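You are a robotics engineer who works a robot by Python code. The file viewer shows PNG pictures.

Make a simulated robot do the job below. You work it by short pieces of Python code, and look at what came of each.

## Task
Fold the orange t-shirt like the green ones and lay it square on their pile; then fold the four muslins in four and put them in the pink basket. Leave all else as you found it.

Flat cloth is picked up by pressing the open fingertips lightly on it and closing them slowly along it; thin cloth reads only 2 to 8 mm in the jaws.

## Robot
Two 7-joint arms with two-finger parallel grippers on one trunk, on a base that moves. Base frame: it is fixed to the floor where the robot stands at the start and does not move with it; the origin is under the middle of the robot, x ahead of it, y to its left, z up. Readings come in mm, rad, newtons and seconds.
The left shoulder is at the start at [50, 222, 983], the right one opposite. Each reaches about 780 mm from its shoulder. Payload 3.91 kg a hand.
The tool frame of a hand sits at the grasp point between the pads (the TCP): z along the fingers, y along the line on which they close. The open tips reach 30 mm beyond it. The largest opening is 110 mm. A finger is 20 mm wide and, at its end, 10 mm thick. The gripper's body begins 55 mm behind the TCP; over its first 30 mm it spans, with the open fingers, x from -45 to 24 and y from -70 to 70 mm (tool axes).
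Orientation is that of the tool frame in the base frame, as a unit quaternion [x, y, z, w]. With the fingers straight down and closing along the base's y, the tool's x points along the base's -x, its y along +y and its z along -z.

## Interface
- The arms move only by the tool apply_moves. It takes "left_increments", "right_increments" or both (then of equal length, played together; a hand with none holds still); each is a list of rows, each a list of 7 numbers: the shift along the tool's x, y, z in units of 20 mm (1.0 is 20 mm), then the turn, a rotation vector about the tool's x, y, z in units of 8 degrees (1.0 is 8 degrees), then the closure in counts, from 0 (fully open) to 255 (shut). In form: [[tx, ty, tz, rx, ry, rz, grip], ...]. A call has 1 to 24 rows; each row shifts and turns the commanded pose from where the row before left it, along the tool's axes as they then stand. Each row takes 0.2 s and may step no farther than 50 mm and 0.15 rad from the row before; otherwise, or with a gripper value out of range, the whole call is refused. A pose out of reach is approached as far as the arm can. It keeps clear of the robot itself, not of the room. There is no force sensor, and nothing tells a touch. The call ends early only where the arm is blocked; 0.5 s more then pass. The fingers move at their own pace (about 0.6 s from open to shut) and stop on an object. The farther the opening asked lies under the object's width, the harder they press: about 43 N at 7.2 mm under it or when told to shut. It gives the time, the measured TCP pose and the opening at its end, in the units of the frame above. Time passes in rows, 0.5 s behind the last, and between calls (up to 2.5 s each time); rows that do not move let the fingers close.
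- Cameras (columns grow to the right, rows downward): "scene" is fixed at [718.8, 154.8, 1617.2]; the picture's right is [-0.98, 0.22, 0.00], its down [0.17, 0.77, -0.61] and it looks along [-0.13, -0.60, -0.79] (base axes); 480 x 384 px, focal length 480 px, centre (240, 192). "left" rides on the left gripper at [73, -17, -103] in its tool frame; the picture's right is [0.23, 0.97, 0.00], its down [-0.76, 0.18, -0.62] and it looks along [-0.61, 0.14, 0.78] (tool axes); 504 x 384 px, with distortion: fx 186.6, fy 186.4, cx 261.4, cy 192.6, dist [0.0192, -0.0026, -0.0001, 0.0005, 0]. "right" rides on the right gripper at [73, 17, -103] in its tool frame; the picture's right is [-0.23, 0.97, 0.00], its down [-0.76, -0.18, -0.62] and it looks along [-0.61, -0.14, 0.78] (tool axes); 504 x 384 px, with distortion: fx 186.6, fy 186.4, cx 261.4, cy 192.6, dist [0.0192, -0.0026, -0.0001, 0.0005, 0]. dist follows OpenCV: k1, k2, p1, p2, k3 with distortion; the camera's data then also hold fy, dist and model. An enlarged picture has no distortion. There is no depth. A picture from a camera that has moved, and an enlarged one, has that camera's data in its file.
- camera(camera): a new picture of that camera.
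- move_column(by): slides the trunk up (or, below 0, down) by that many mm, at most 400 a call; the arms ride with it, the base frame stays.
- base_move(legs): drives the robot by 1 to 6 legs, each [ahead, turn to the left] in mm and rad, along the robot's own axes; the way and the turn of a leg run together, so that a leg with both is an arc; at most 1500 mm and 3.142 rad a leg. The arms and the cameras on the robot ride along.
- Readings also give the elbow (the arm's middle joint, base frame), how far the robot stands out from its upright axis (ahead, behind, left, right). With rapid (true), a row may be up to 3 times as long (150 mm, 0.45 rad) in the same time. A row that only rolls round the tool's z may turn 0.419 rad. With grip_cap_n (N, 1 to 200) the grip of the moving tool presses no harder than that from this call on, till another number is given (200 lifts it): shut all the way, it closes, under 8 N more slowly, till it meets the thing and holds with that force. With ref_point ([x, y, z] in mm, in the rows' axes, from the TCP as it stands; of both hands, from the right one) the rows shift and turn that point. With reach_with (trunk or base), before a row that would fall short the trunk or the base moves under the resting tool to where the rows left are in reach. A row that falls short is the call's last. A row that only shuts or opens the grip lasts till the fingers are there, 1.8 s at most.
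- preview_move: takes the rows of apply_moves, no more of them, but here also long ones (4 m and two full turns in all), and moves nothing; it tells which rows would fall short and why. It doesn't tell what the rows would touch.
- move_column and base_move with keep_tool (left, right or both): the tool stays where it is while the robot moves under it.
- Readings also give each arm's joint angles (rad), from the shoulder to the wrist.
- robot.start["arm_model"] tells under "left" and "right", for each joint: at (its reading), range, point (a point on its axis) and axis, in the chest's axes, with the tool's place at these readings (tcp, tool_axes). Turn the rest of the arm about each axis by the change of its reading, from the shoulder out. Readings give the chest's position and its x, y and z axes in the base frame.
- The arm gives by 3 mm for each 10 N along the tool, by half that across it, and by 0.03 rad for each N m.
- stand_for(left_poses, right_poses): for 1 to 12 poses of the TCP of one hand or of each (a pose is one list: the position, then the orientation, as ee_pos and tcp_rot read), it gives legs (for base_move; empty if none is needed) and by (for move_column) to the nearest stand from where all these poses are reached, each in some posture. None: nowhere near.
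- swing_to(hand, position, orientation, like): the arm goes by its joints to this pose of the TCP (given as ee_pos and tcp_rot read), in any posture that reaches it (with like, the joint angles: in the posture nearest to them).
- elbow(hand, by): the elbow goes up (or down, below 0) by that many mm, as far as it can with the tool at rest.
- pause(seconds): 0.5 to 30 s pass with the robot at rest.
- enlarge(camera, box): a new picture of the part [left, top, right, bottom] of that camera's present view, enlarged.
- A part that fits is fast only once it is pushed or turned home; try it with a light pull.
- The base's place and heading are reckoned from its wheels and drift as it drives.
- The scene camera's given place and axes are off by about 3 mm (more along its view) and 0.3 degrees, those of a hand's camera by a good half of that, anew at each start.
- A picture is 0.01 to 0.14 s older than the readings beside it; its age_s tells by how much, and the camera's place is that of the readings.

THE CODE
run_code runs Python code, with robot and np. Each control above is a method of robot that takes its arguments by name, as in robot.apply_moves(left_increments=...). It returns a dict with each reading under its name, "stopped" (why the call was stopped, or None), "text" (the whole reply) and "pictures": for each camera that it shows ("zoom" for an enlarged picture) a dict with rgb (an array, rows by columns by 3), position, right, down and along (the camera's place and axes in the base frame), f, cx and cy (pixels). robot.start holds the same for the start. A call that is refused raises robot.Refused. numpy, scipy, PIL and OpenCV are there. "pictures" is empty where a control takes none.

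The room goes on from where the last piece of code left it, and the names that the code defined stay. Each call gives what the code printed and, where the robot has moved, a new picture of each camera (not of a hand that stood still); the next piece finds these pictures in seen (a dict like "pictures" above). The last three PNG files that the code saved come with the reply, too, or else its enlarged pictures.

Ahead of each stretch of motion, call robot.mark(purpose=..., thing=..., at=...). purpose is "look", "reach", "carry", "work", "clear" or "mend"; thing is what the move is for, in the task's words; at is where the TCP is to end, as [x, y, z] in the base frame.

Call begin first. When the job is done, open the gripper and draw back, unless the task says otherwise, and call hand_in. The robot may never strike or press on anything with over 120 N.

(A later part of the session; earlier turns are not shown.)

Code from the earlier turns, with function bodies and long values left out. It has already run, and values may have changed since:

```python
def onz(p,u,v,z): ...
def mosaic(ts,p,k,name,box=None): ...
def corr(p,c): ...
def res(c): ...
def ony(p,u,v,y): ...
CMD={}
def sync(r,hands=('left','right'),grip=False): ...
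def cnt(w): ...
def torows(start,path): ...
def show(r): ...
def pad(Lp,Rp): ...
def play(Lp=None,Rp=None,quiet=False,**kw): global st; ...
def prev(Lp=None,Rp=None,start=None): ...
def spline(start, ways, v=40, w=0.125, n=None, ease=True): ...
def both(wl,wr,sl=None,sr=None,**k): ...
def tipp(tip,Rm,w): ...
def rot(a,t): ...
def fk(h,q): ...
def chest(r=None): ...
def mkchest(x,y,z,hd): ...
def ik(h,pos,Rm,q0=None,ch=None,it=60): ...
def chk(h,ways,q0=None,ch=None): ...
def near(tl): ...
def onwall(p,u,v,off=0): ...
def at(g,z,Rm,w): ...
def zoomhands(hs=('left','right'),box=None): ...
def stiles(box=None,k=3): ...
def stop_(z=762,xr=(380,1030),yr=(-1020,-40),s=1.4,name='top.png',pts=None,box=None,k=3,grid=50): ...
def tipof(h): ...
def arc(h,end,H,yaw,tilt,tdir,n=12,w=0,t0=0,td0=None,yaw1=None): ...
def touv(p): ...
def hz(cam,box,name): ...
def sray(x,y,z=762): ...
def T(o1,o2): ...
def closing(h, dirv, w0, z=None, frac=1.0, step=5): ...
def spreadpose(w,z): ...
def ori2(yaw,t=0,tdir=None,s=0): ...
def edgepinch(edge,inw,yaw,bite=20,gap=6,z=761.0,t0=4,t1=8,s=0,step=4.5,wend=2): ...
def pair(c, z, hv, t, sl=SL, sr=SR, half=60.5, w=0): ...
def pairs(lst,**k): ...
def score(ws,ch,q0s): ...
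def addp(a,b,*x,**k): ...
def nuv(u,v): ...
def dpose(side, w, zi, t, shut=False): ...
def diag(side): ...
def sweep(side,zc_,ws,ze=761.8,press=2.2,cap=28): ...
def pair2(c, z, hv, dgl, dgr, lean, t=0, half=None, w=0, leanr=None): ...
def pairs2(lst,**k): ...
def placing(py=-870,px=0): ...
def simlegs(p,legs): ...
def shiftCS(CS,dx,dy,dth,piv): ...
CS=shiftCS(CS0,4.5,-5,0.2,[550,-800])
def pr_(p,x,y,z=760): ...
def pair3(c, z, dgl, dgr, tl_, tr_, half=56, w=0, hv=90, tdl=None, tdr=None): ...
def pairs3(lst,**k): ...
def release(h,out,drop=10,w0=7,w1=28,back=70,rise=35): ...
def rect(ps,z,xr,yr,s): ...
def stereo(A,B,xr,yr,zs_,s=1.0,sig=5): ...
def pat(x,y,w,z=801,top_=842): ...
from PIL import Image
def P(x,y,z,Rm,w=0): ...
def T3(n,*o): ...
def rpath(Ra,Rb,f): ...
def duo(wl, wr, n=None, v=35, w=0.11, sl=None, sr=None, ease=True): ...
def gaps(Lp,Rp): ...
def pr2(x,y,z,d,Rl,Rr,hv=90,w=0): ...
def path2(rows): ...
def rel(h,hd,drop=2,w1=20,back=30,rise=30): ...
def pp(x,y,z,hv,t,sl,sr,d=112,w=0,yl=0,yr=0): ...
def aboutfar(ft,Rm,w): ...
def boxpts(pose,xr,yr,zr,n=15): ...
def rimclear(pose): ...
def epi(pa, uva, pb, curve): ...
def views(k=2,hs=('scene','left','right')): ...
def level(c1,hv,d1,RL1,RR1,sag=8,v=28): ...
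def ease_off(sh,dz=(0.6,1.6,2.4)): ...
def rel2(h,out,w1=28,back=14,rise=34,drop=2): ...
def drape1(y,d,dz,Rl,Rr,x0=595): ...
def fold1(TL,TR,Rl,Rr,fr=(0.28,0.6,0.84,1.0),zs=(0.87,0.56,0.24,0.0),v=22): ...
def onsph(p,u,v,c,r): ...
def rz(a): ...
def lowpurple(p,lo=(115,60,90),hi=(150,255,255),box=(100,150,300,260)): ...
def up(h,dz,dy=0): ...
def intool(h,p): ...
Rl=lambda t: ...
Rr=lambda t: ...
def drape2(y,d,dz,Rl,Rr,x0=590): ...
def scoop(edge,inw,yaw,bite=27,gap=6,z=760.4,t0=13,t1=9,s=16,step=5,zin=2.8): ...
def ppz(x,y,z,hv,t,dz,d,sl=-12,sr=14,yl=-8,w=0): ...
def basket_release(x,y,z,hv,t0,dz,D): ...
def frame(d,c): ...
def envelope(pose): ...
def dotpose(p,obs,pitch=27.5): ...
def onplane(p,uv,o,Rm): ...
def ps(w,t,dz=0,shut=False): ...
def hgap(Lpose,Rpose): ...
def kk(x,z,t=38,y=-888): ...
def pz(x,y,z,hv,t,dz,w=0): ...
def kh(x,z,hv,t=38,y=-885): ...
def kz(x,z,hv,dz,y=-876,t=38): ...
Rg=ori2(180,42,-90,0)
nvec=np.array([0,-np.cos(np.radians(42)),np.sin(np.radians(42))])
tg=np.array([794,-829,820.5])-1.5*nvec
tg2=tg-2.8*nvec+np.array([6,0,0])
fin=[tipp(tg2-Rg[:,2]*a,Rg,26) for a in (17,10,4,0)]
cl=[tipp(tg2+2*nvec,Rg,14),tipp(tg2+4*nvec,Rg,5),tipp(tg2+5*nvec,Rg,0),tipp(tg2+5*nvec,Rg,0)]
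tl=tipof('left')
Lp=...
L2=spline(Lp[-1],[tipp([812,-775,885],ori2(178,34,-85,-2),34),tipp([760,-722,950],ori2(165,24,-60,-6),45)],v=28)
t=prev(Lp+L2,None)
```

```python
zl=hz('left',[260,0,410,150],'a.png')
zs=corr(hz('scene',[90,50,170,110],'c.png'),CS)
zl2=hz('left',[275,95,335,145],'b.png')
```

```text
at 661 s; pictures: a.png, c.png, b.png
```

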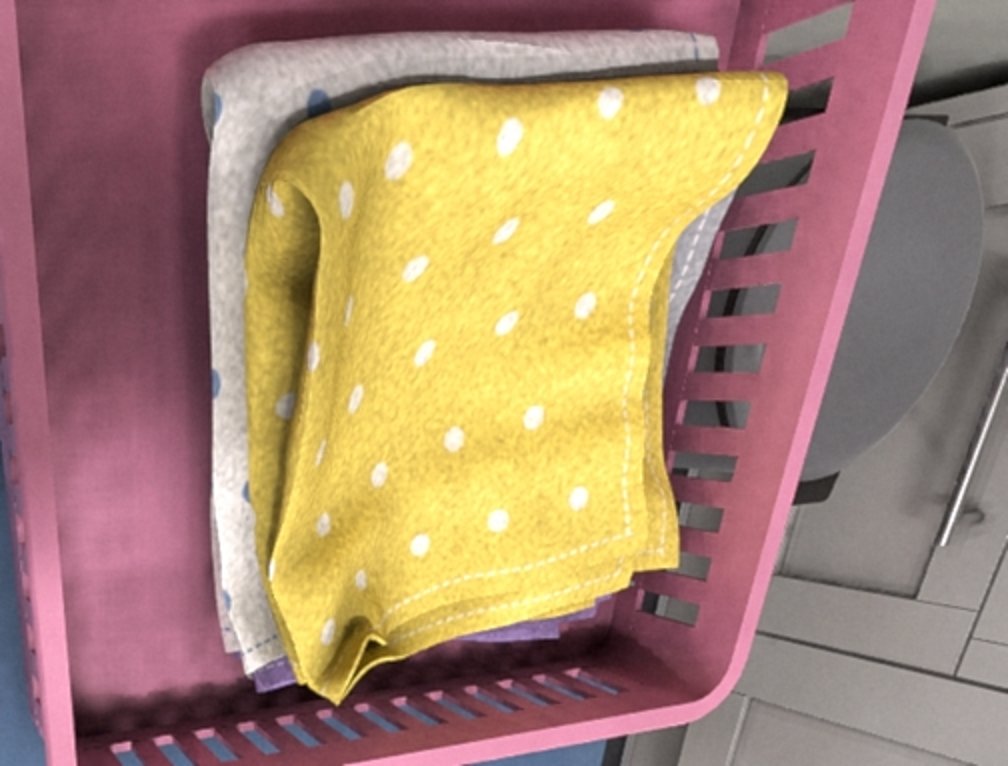

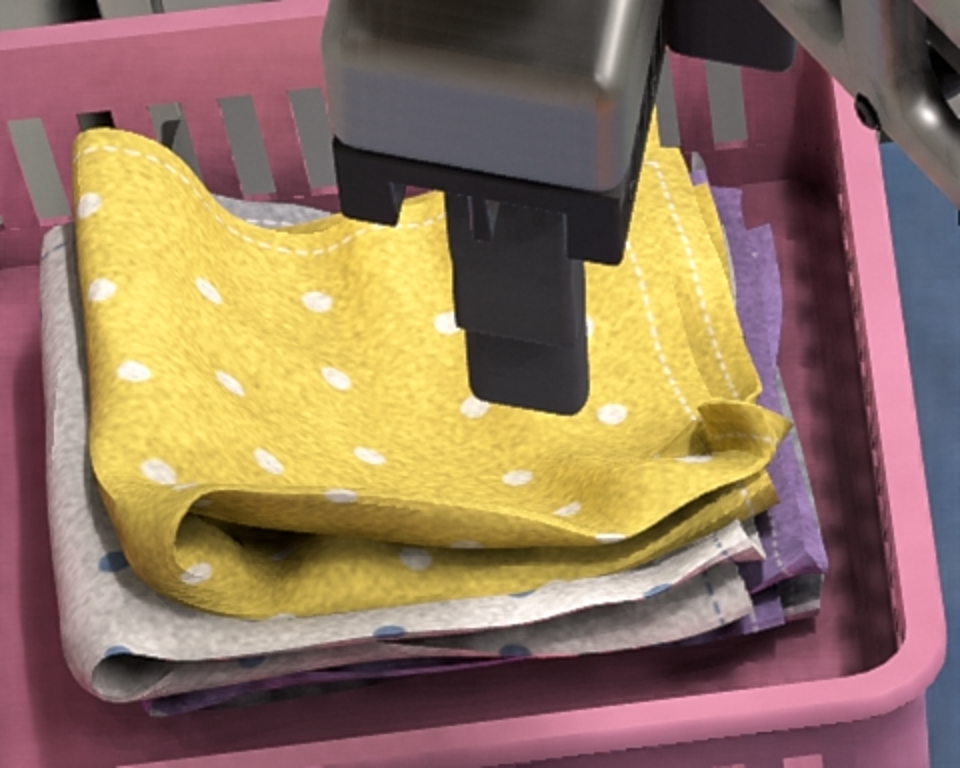

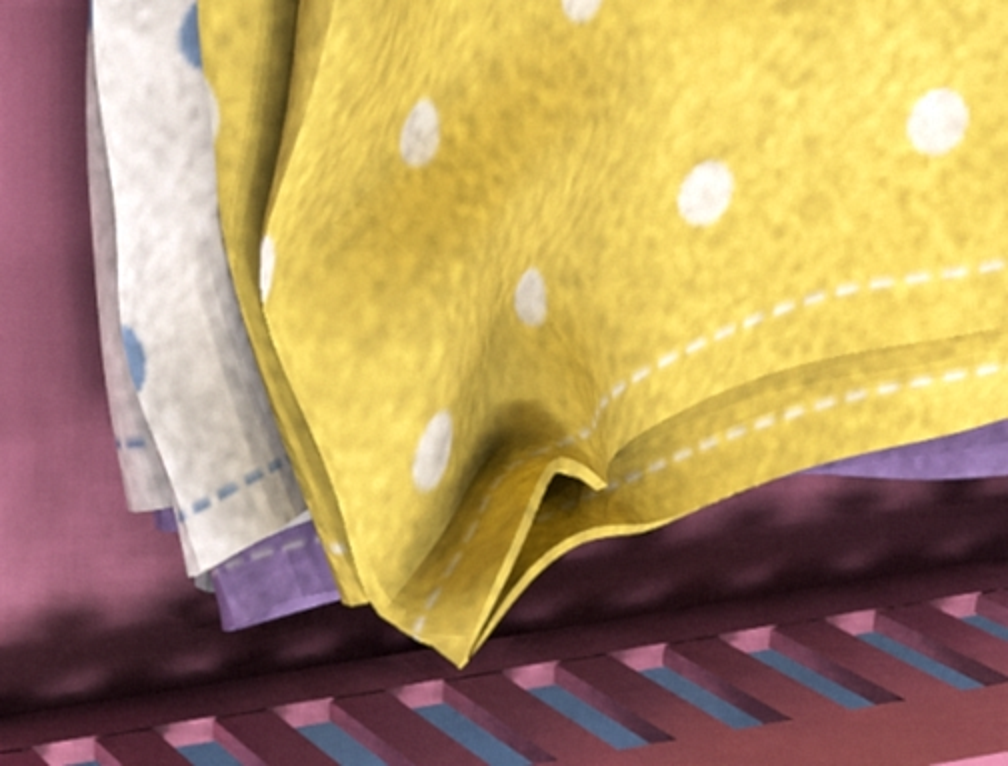

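```python
for n,a,b in [('loop dot1',(158,472),(398,160)),('loop dot2',(133,371),(509,135)),('loop dot3',(101,290),(609,102)),('loop dot4',(88,205),(707,91)),('far right',(85,130),(786,80)),('d',(336,378),(424,352)),('d',(316,301),(506,322)),('d',(336,378),(506,322)),('d',(316,301),(584,305)),('lip dot',(341,495),(313,356)),('d',(611,413),(420,544)),('kink tip',(792,424),(336,706)),('low dot',(415,559),(284,405)),('white',(112,563),(318,100))]:
    T3(n,(zs,a),(zl,b))
zr=hz('right',[290,0,450,120],'b.png')
for z in (790,):
    print([np.round(onz(zr,u/2,v/2,z)).tolist() for u,v in ((289,523),(224,552),(232,638),(201,506))])
for z in (825,835): print([np.round(onz(zr,u/2,v/2,z)).tolist() for u,v in ((769,416),(825,5))])
```

```text
loop dot1 [ 855.1 -847.2  814.9] [0.3, 0.3]
loop dot2 [ 858.2 -874.6  820.2] [0.1, 0.1]
loop dot3 [ 863.9 -902.4  820.8] [0.1, 0.1]
loop dot4 [ 865.6 -932.2  821. ] [0.1, 0.1]
far right [ 865.3 -950.5  827.2] [1.0, 1.0]
d [ 814.9 -847.1  832.9] [0.1, 0.1]
d [ 818.4 -868.9  835.9] [1.5, 1.5]
d [ 820.1 -904.6  787.9] [0.1, 0.1]
d [ 822.9 -932.2  788. ] [0.2, 0.2]
lip dot [ 816.5 -820.3  824.4] [0.5, 0.5]
d [ 761.5 -881.5  787.1] [0.6, 0.6]
kink tip [ 722.6 -837.4  813.8] [1.0, 1.0]
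low dot [ 805.3 -823.7  802.3] [0.4, 0.4]
white [ 867.2 -828.6  808. ] [0.1, 0.1]
[[760.0, -957.0, 790.0], [741.0, -962.0, 790.0], [745.0, -984.0, 790.0], [734.0, -950.0, 790.0]]
[[868.0, -949.0, 825.0], [859.0, -873.0, 825.0]]
[[859.0, -949.0, 835.0], [850.0, -875.0, 835.0]]
at 661 s; pictures: b.png
```

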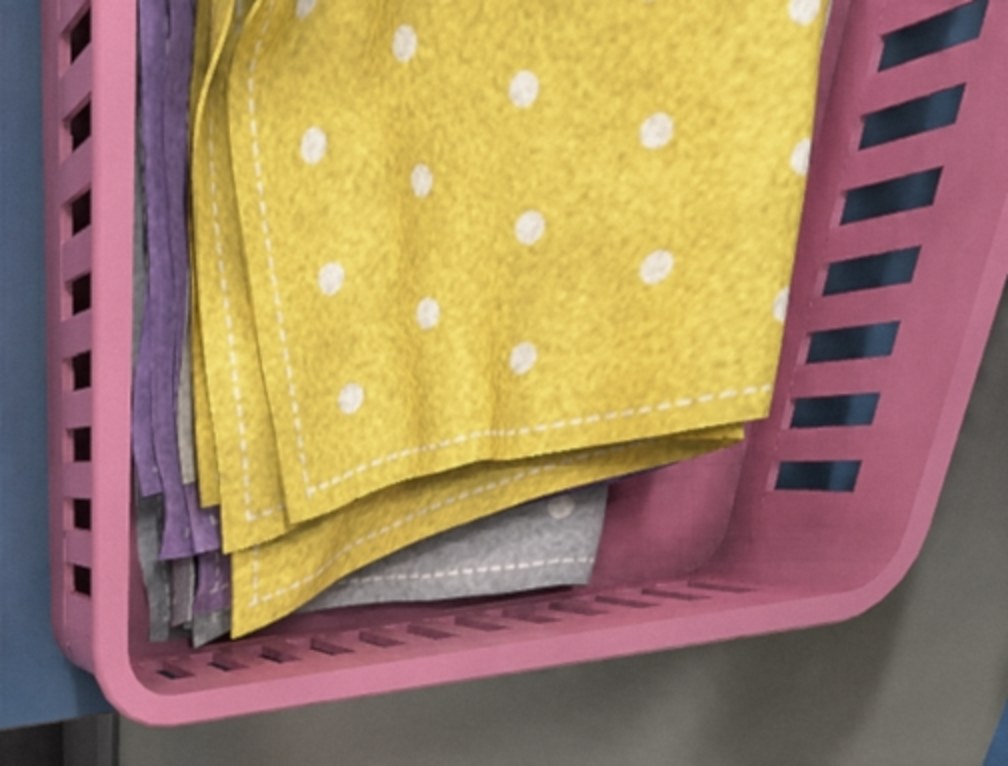

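```python
L2=spline(CMD['left'],[tipp([670,-610,1000],ori2(150,16,-30,-4),65),tipp([575,-450,1020],ori2(125,12,0,0),80)],v=34)
t=prev(L2,None);print(t[:200])
if 'short' not in t:
    robot.mark(purpose='clear',thing='hands back from the laundry',at=list(map(float,L2[-1][0])))
    play(L2,None)
    zs=corr(hz('scene',[50,15,290,150],'a.png'),CS)
    p0=robot.start['pictures']['scene']['rgb'];p1=robot.camera(camera='scene')['pictures']['scene']['rgb']
    Image.fromarray(np.hstack([p0,p1])).resize((1440,576),Image.LANCZOS).save('b.png')
    zr=hz('right',[70,0,330,150],'c.png')
```

```text
every row is in reach
left [ 568.3 -449.8 1049.5] err [-0.5  0.2  0.2] ang 0.6 w 80.2 q [2.42, 1.18, -1.55, 2.06, -1.06, 2.01, 0.23] elb [450.0, -217.0, 1084.0]
right [ 581.1 -995.8 1026.5] err [1.9 0.4 0.4] ang 0.4 w 60.0 q [1.92, 0.92, -1.26, 1.67, -1.27, 1.88, -1.03] elb [340.0, -1153.0, 1056.0]
t 663.7 chest [210.9, -666.0, 984.5] stopped None
at 664 s; pictures: scene, left, a.png, b.png, c.png
```

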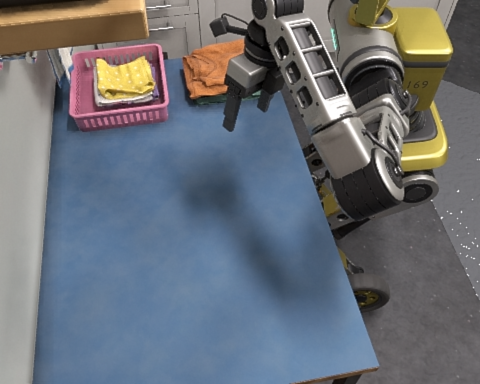

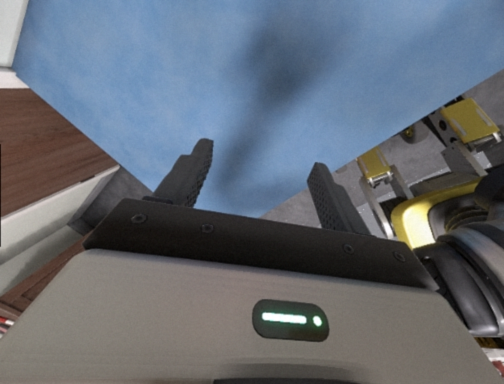

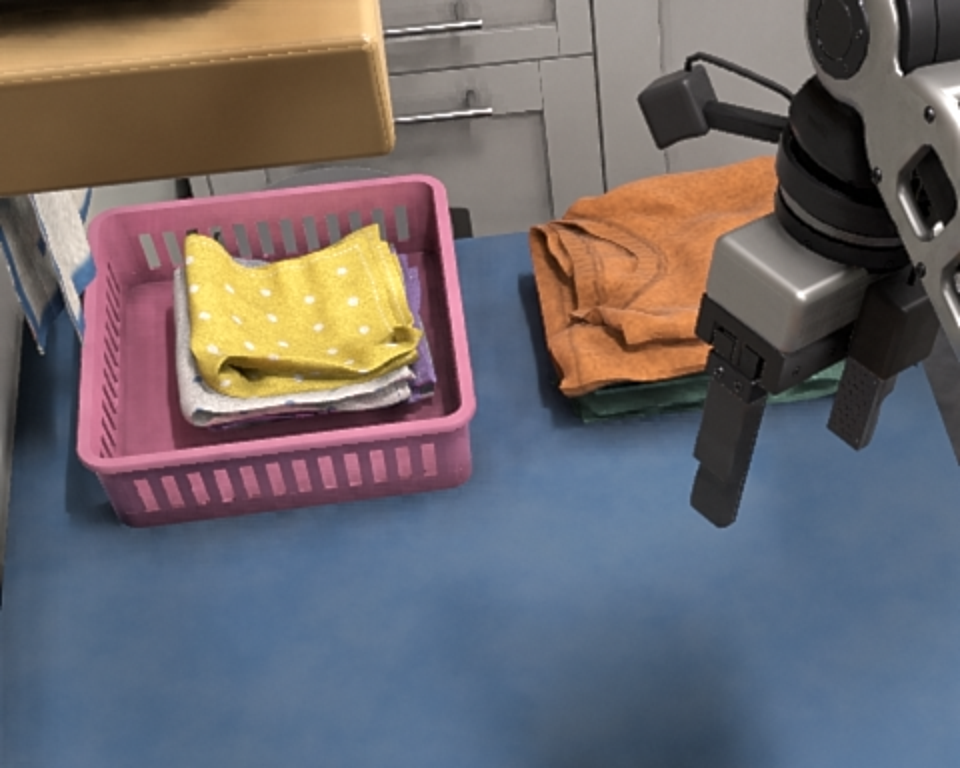

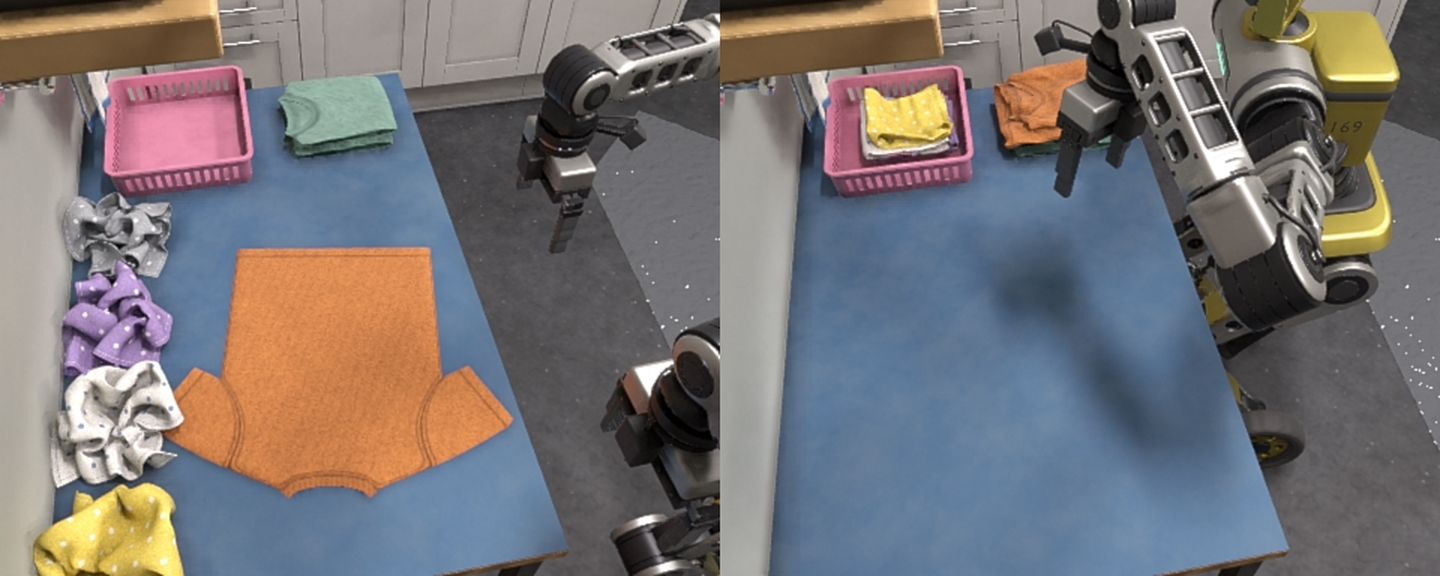

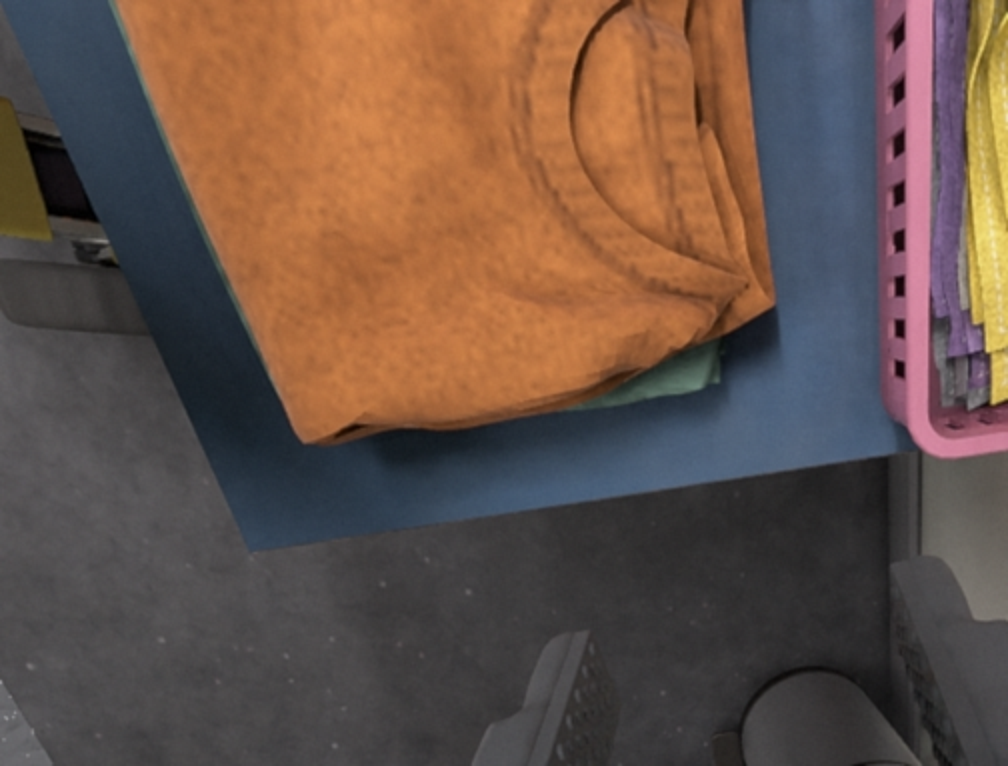

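Request:
hand_in()

```text
Handed in.
```

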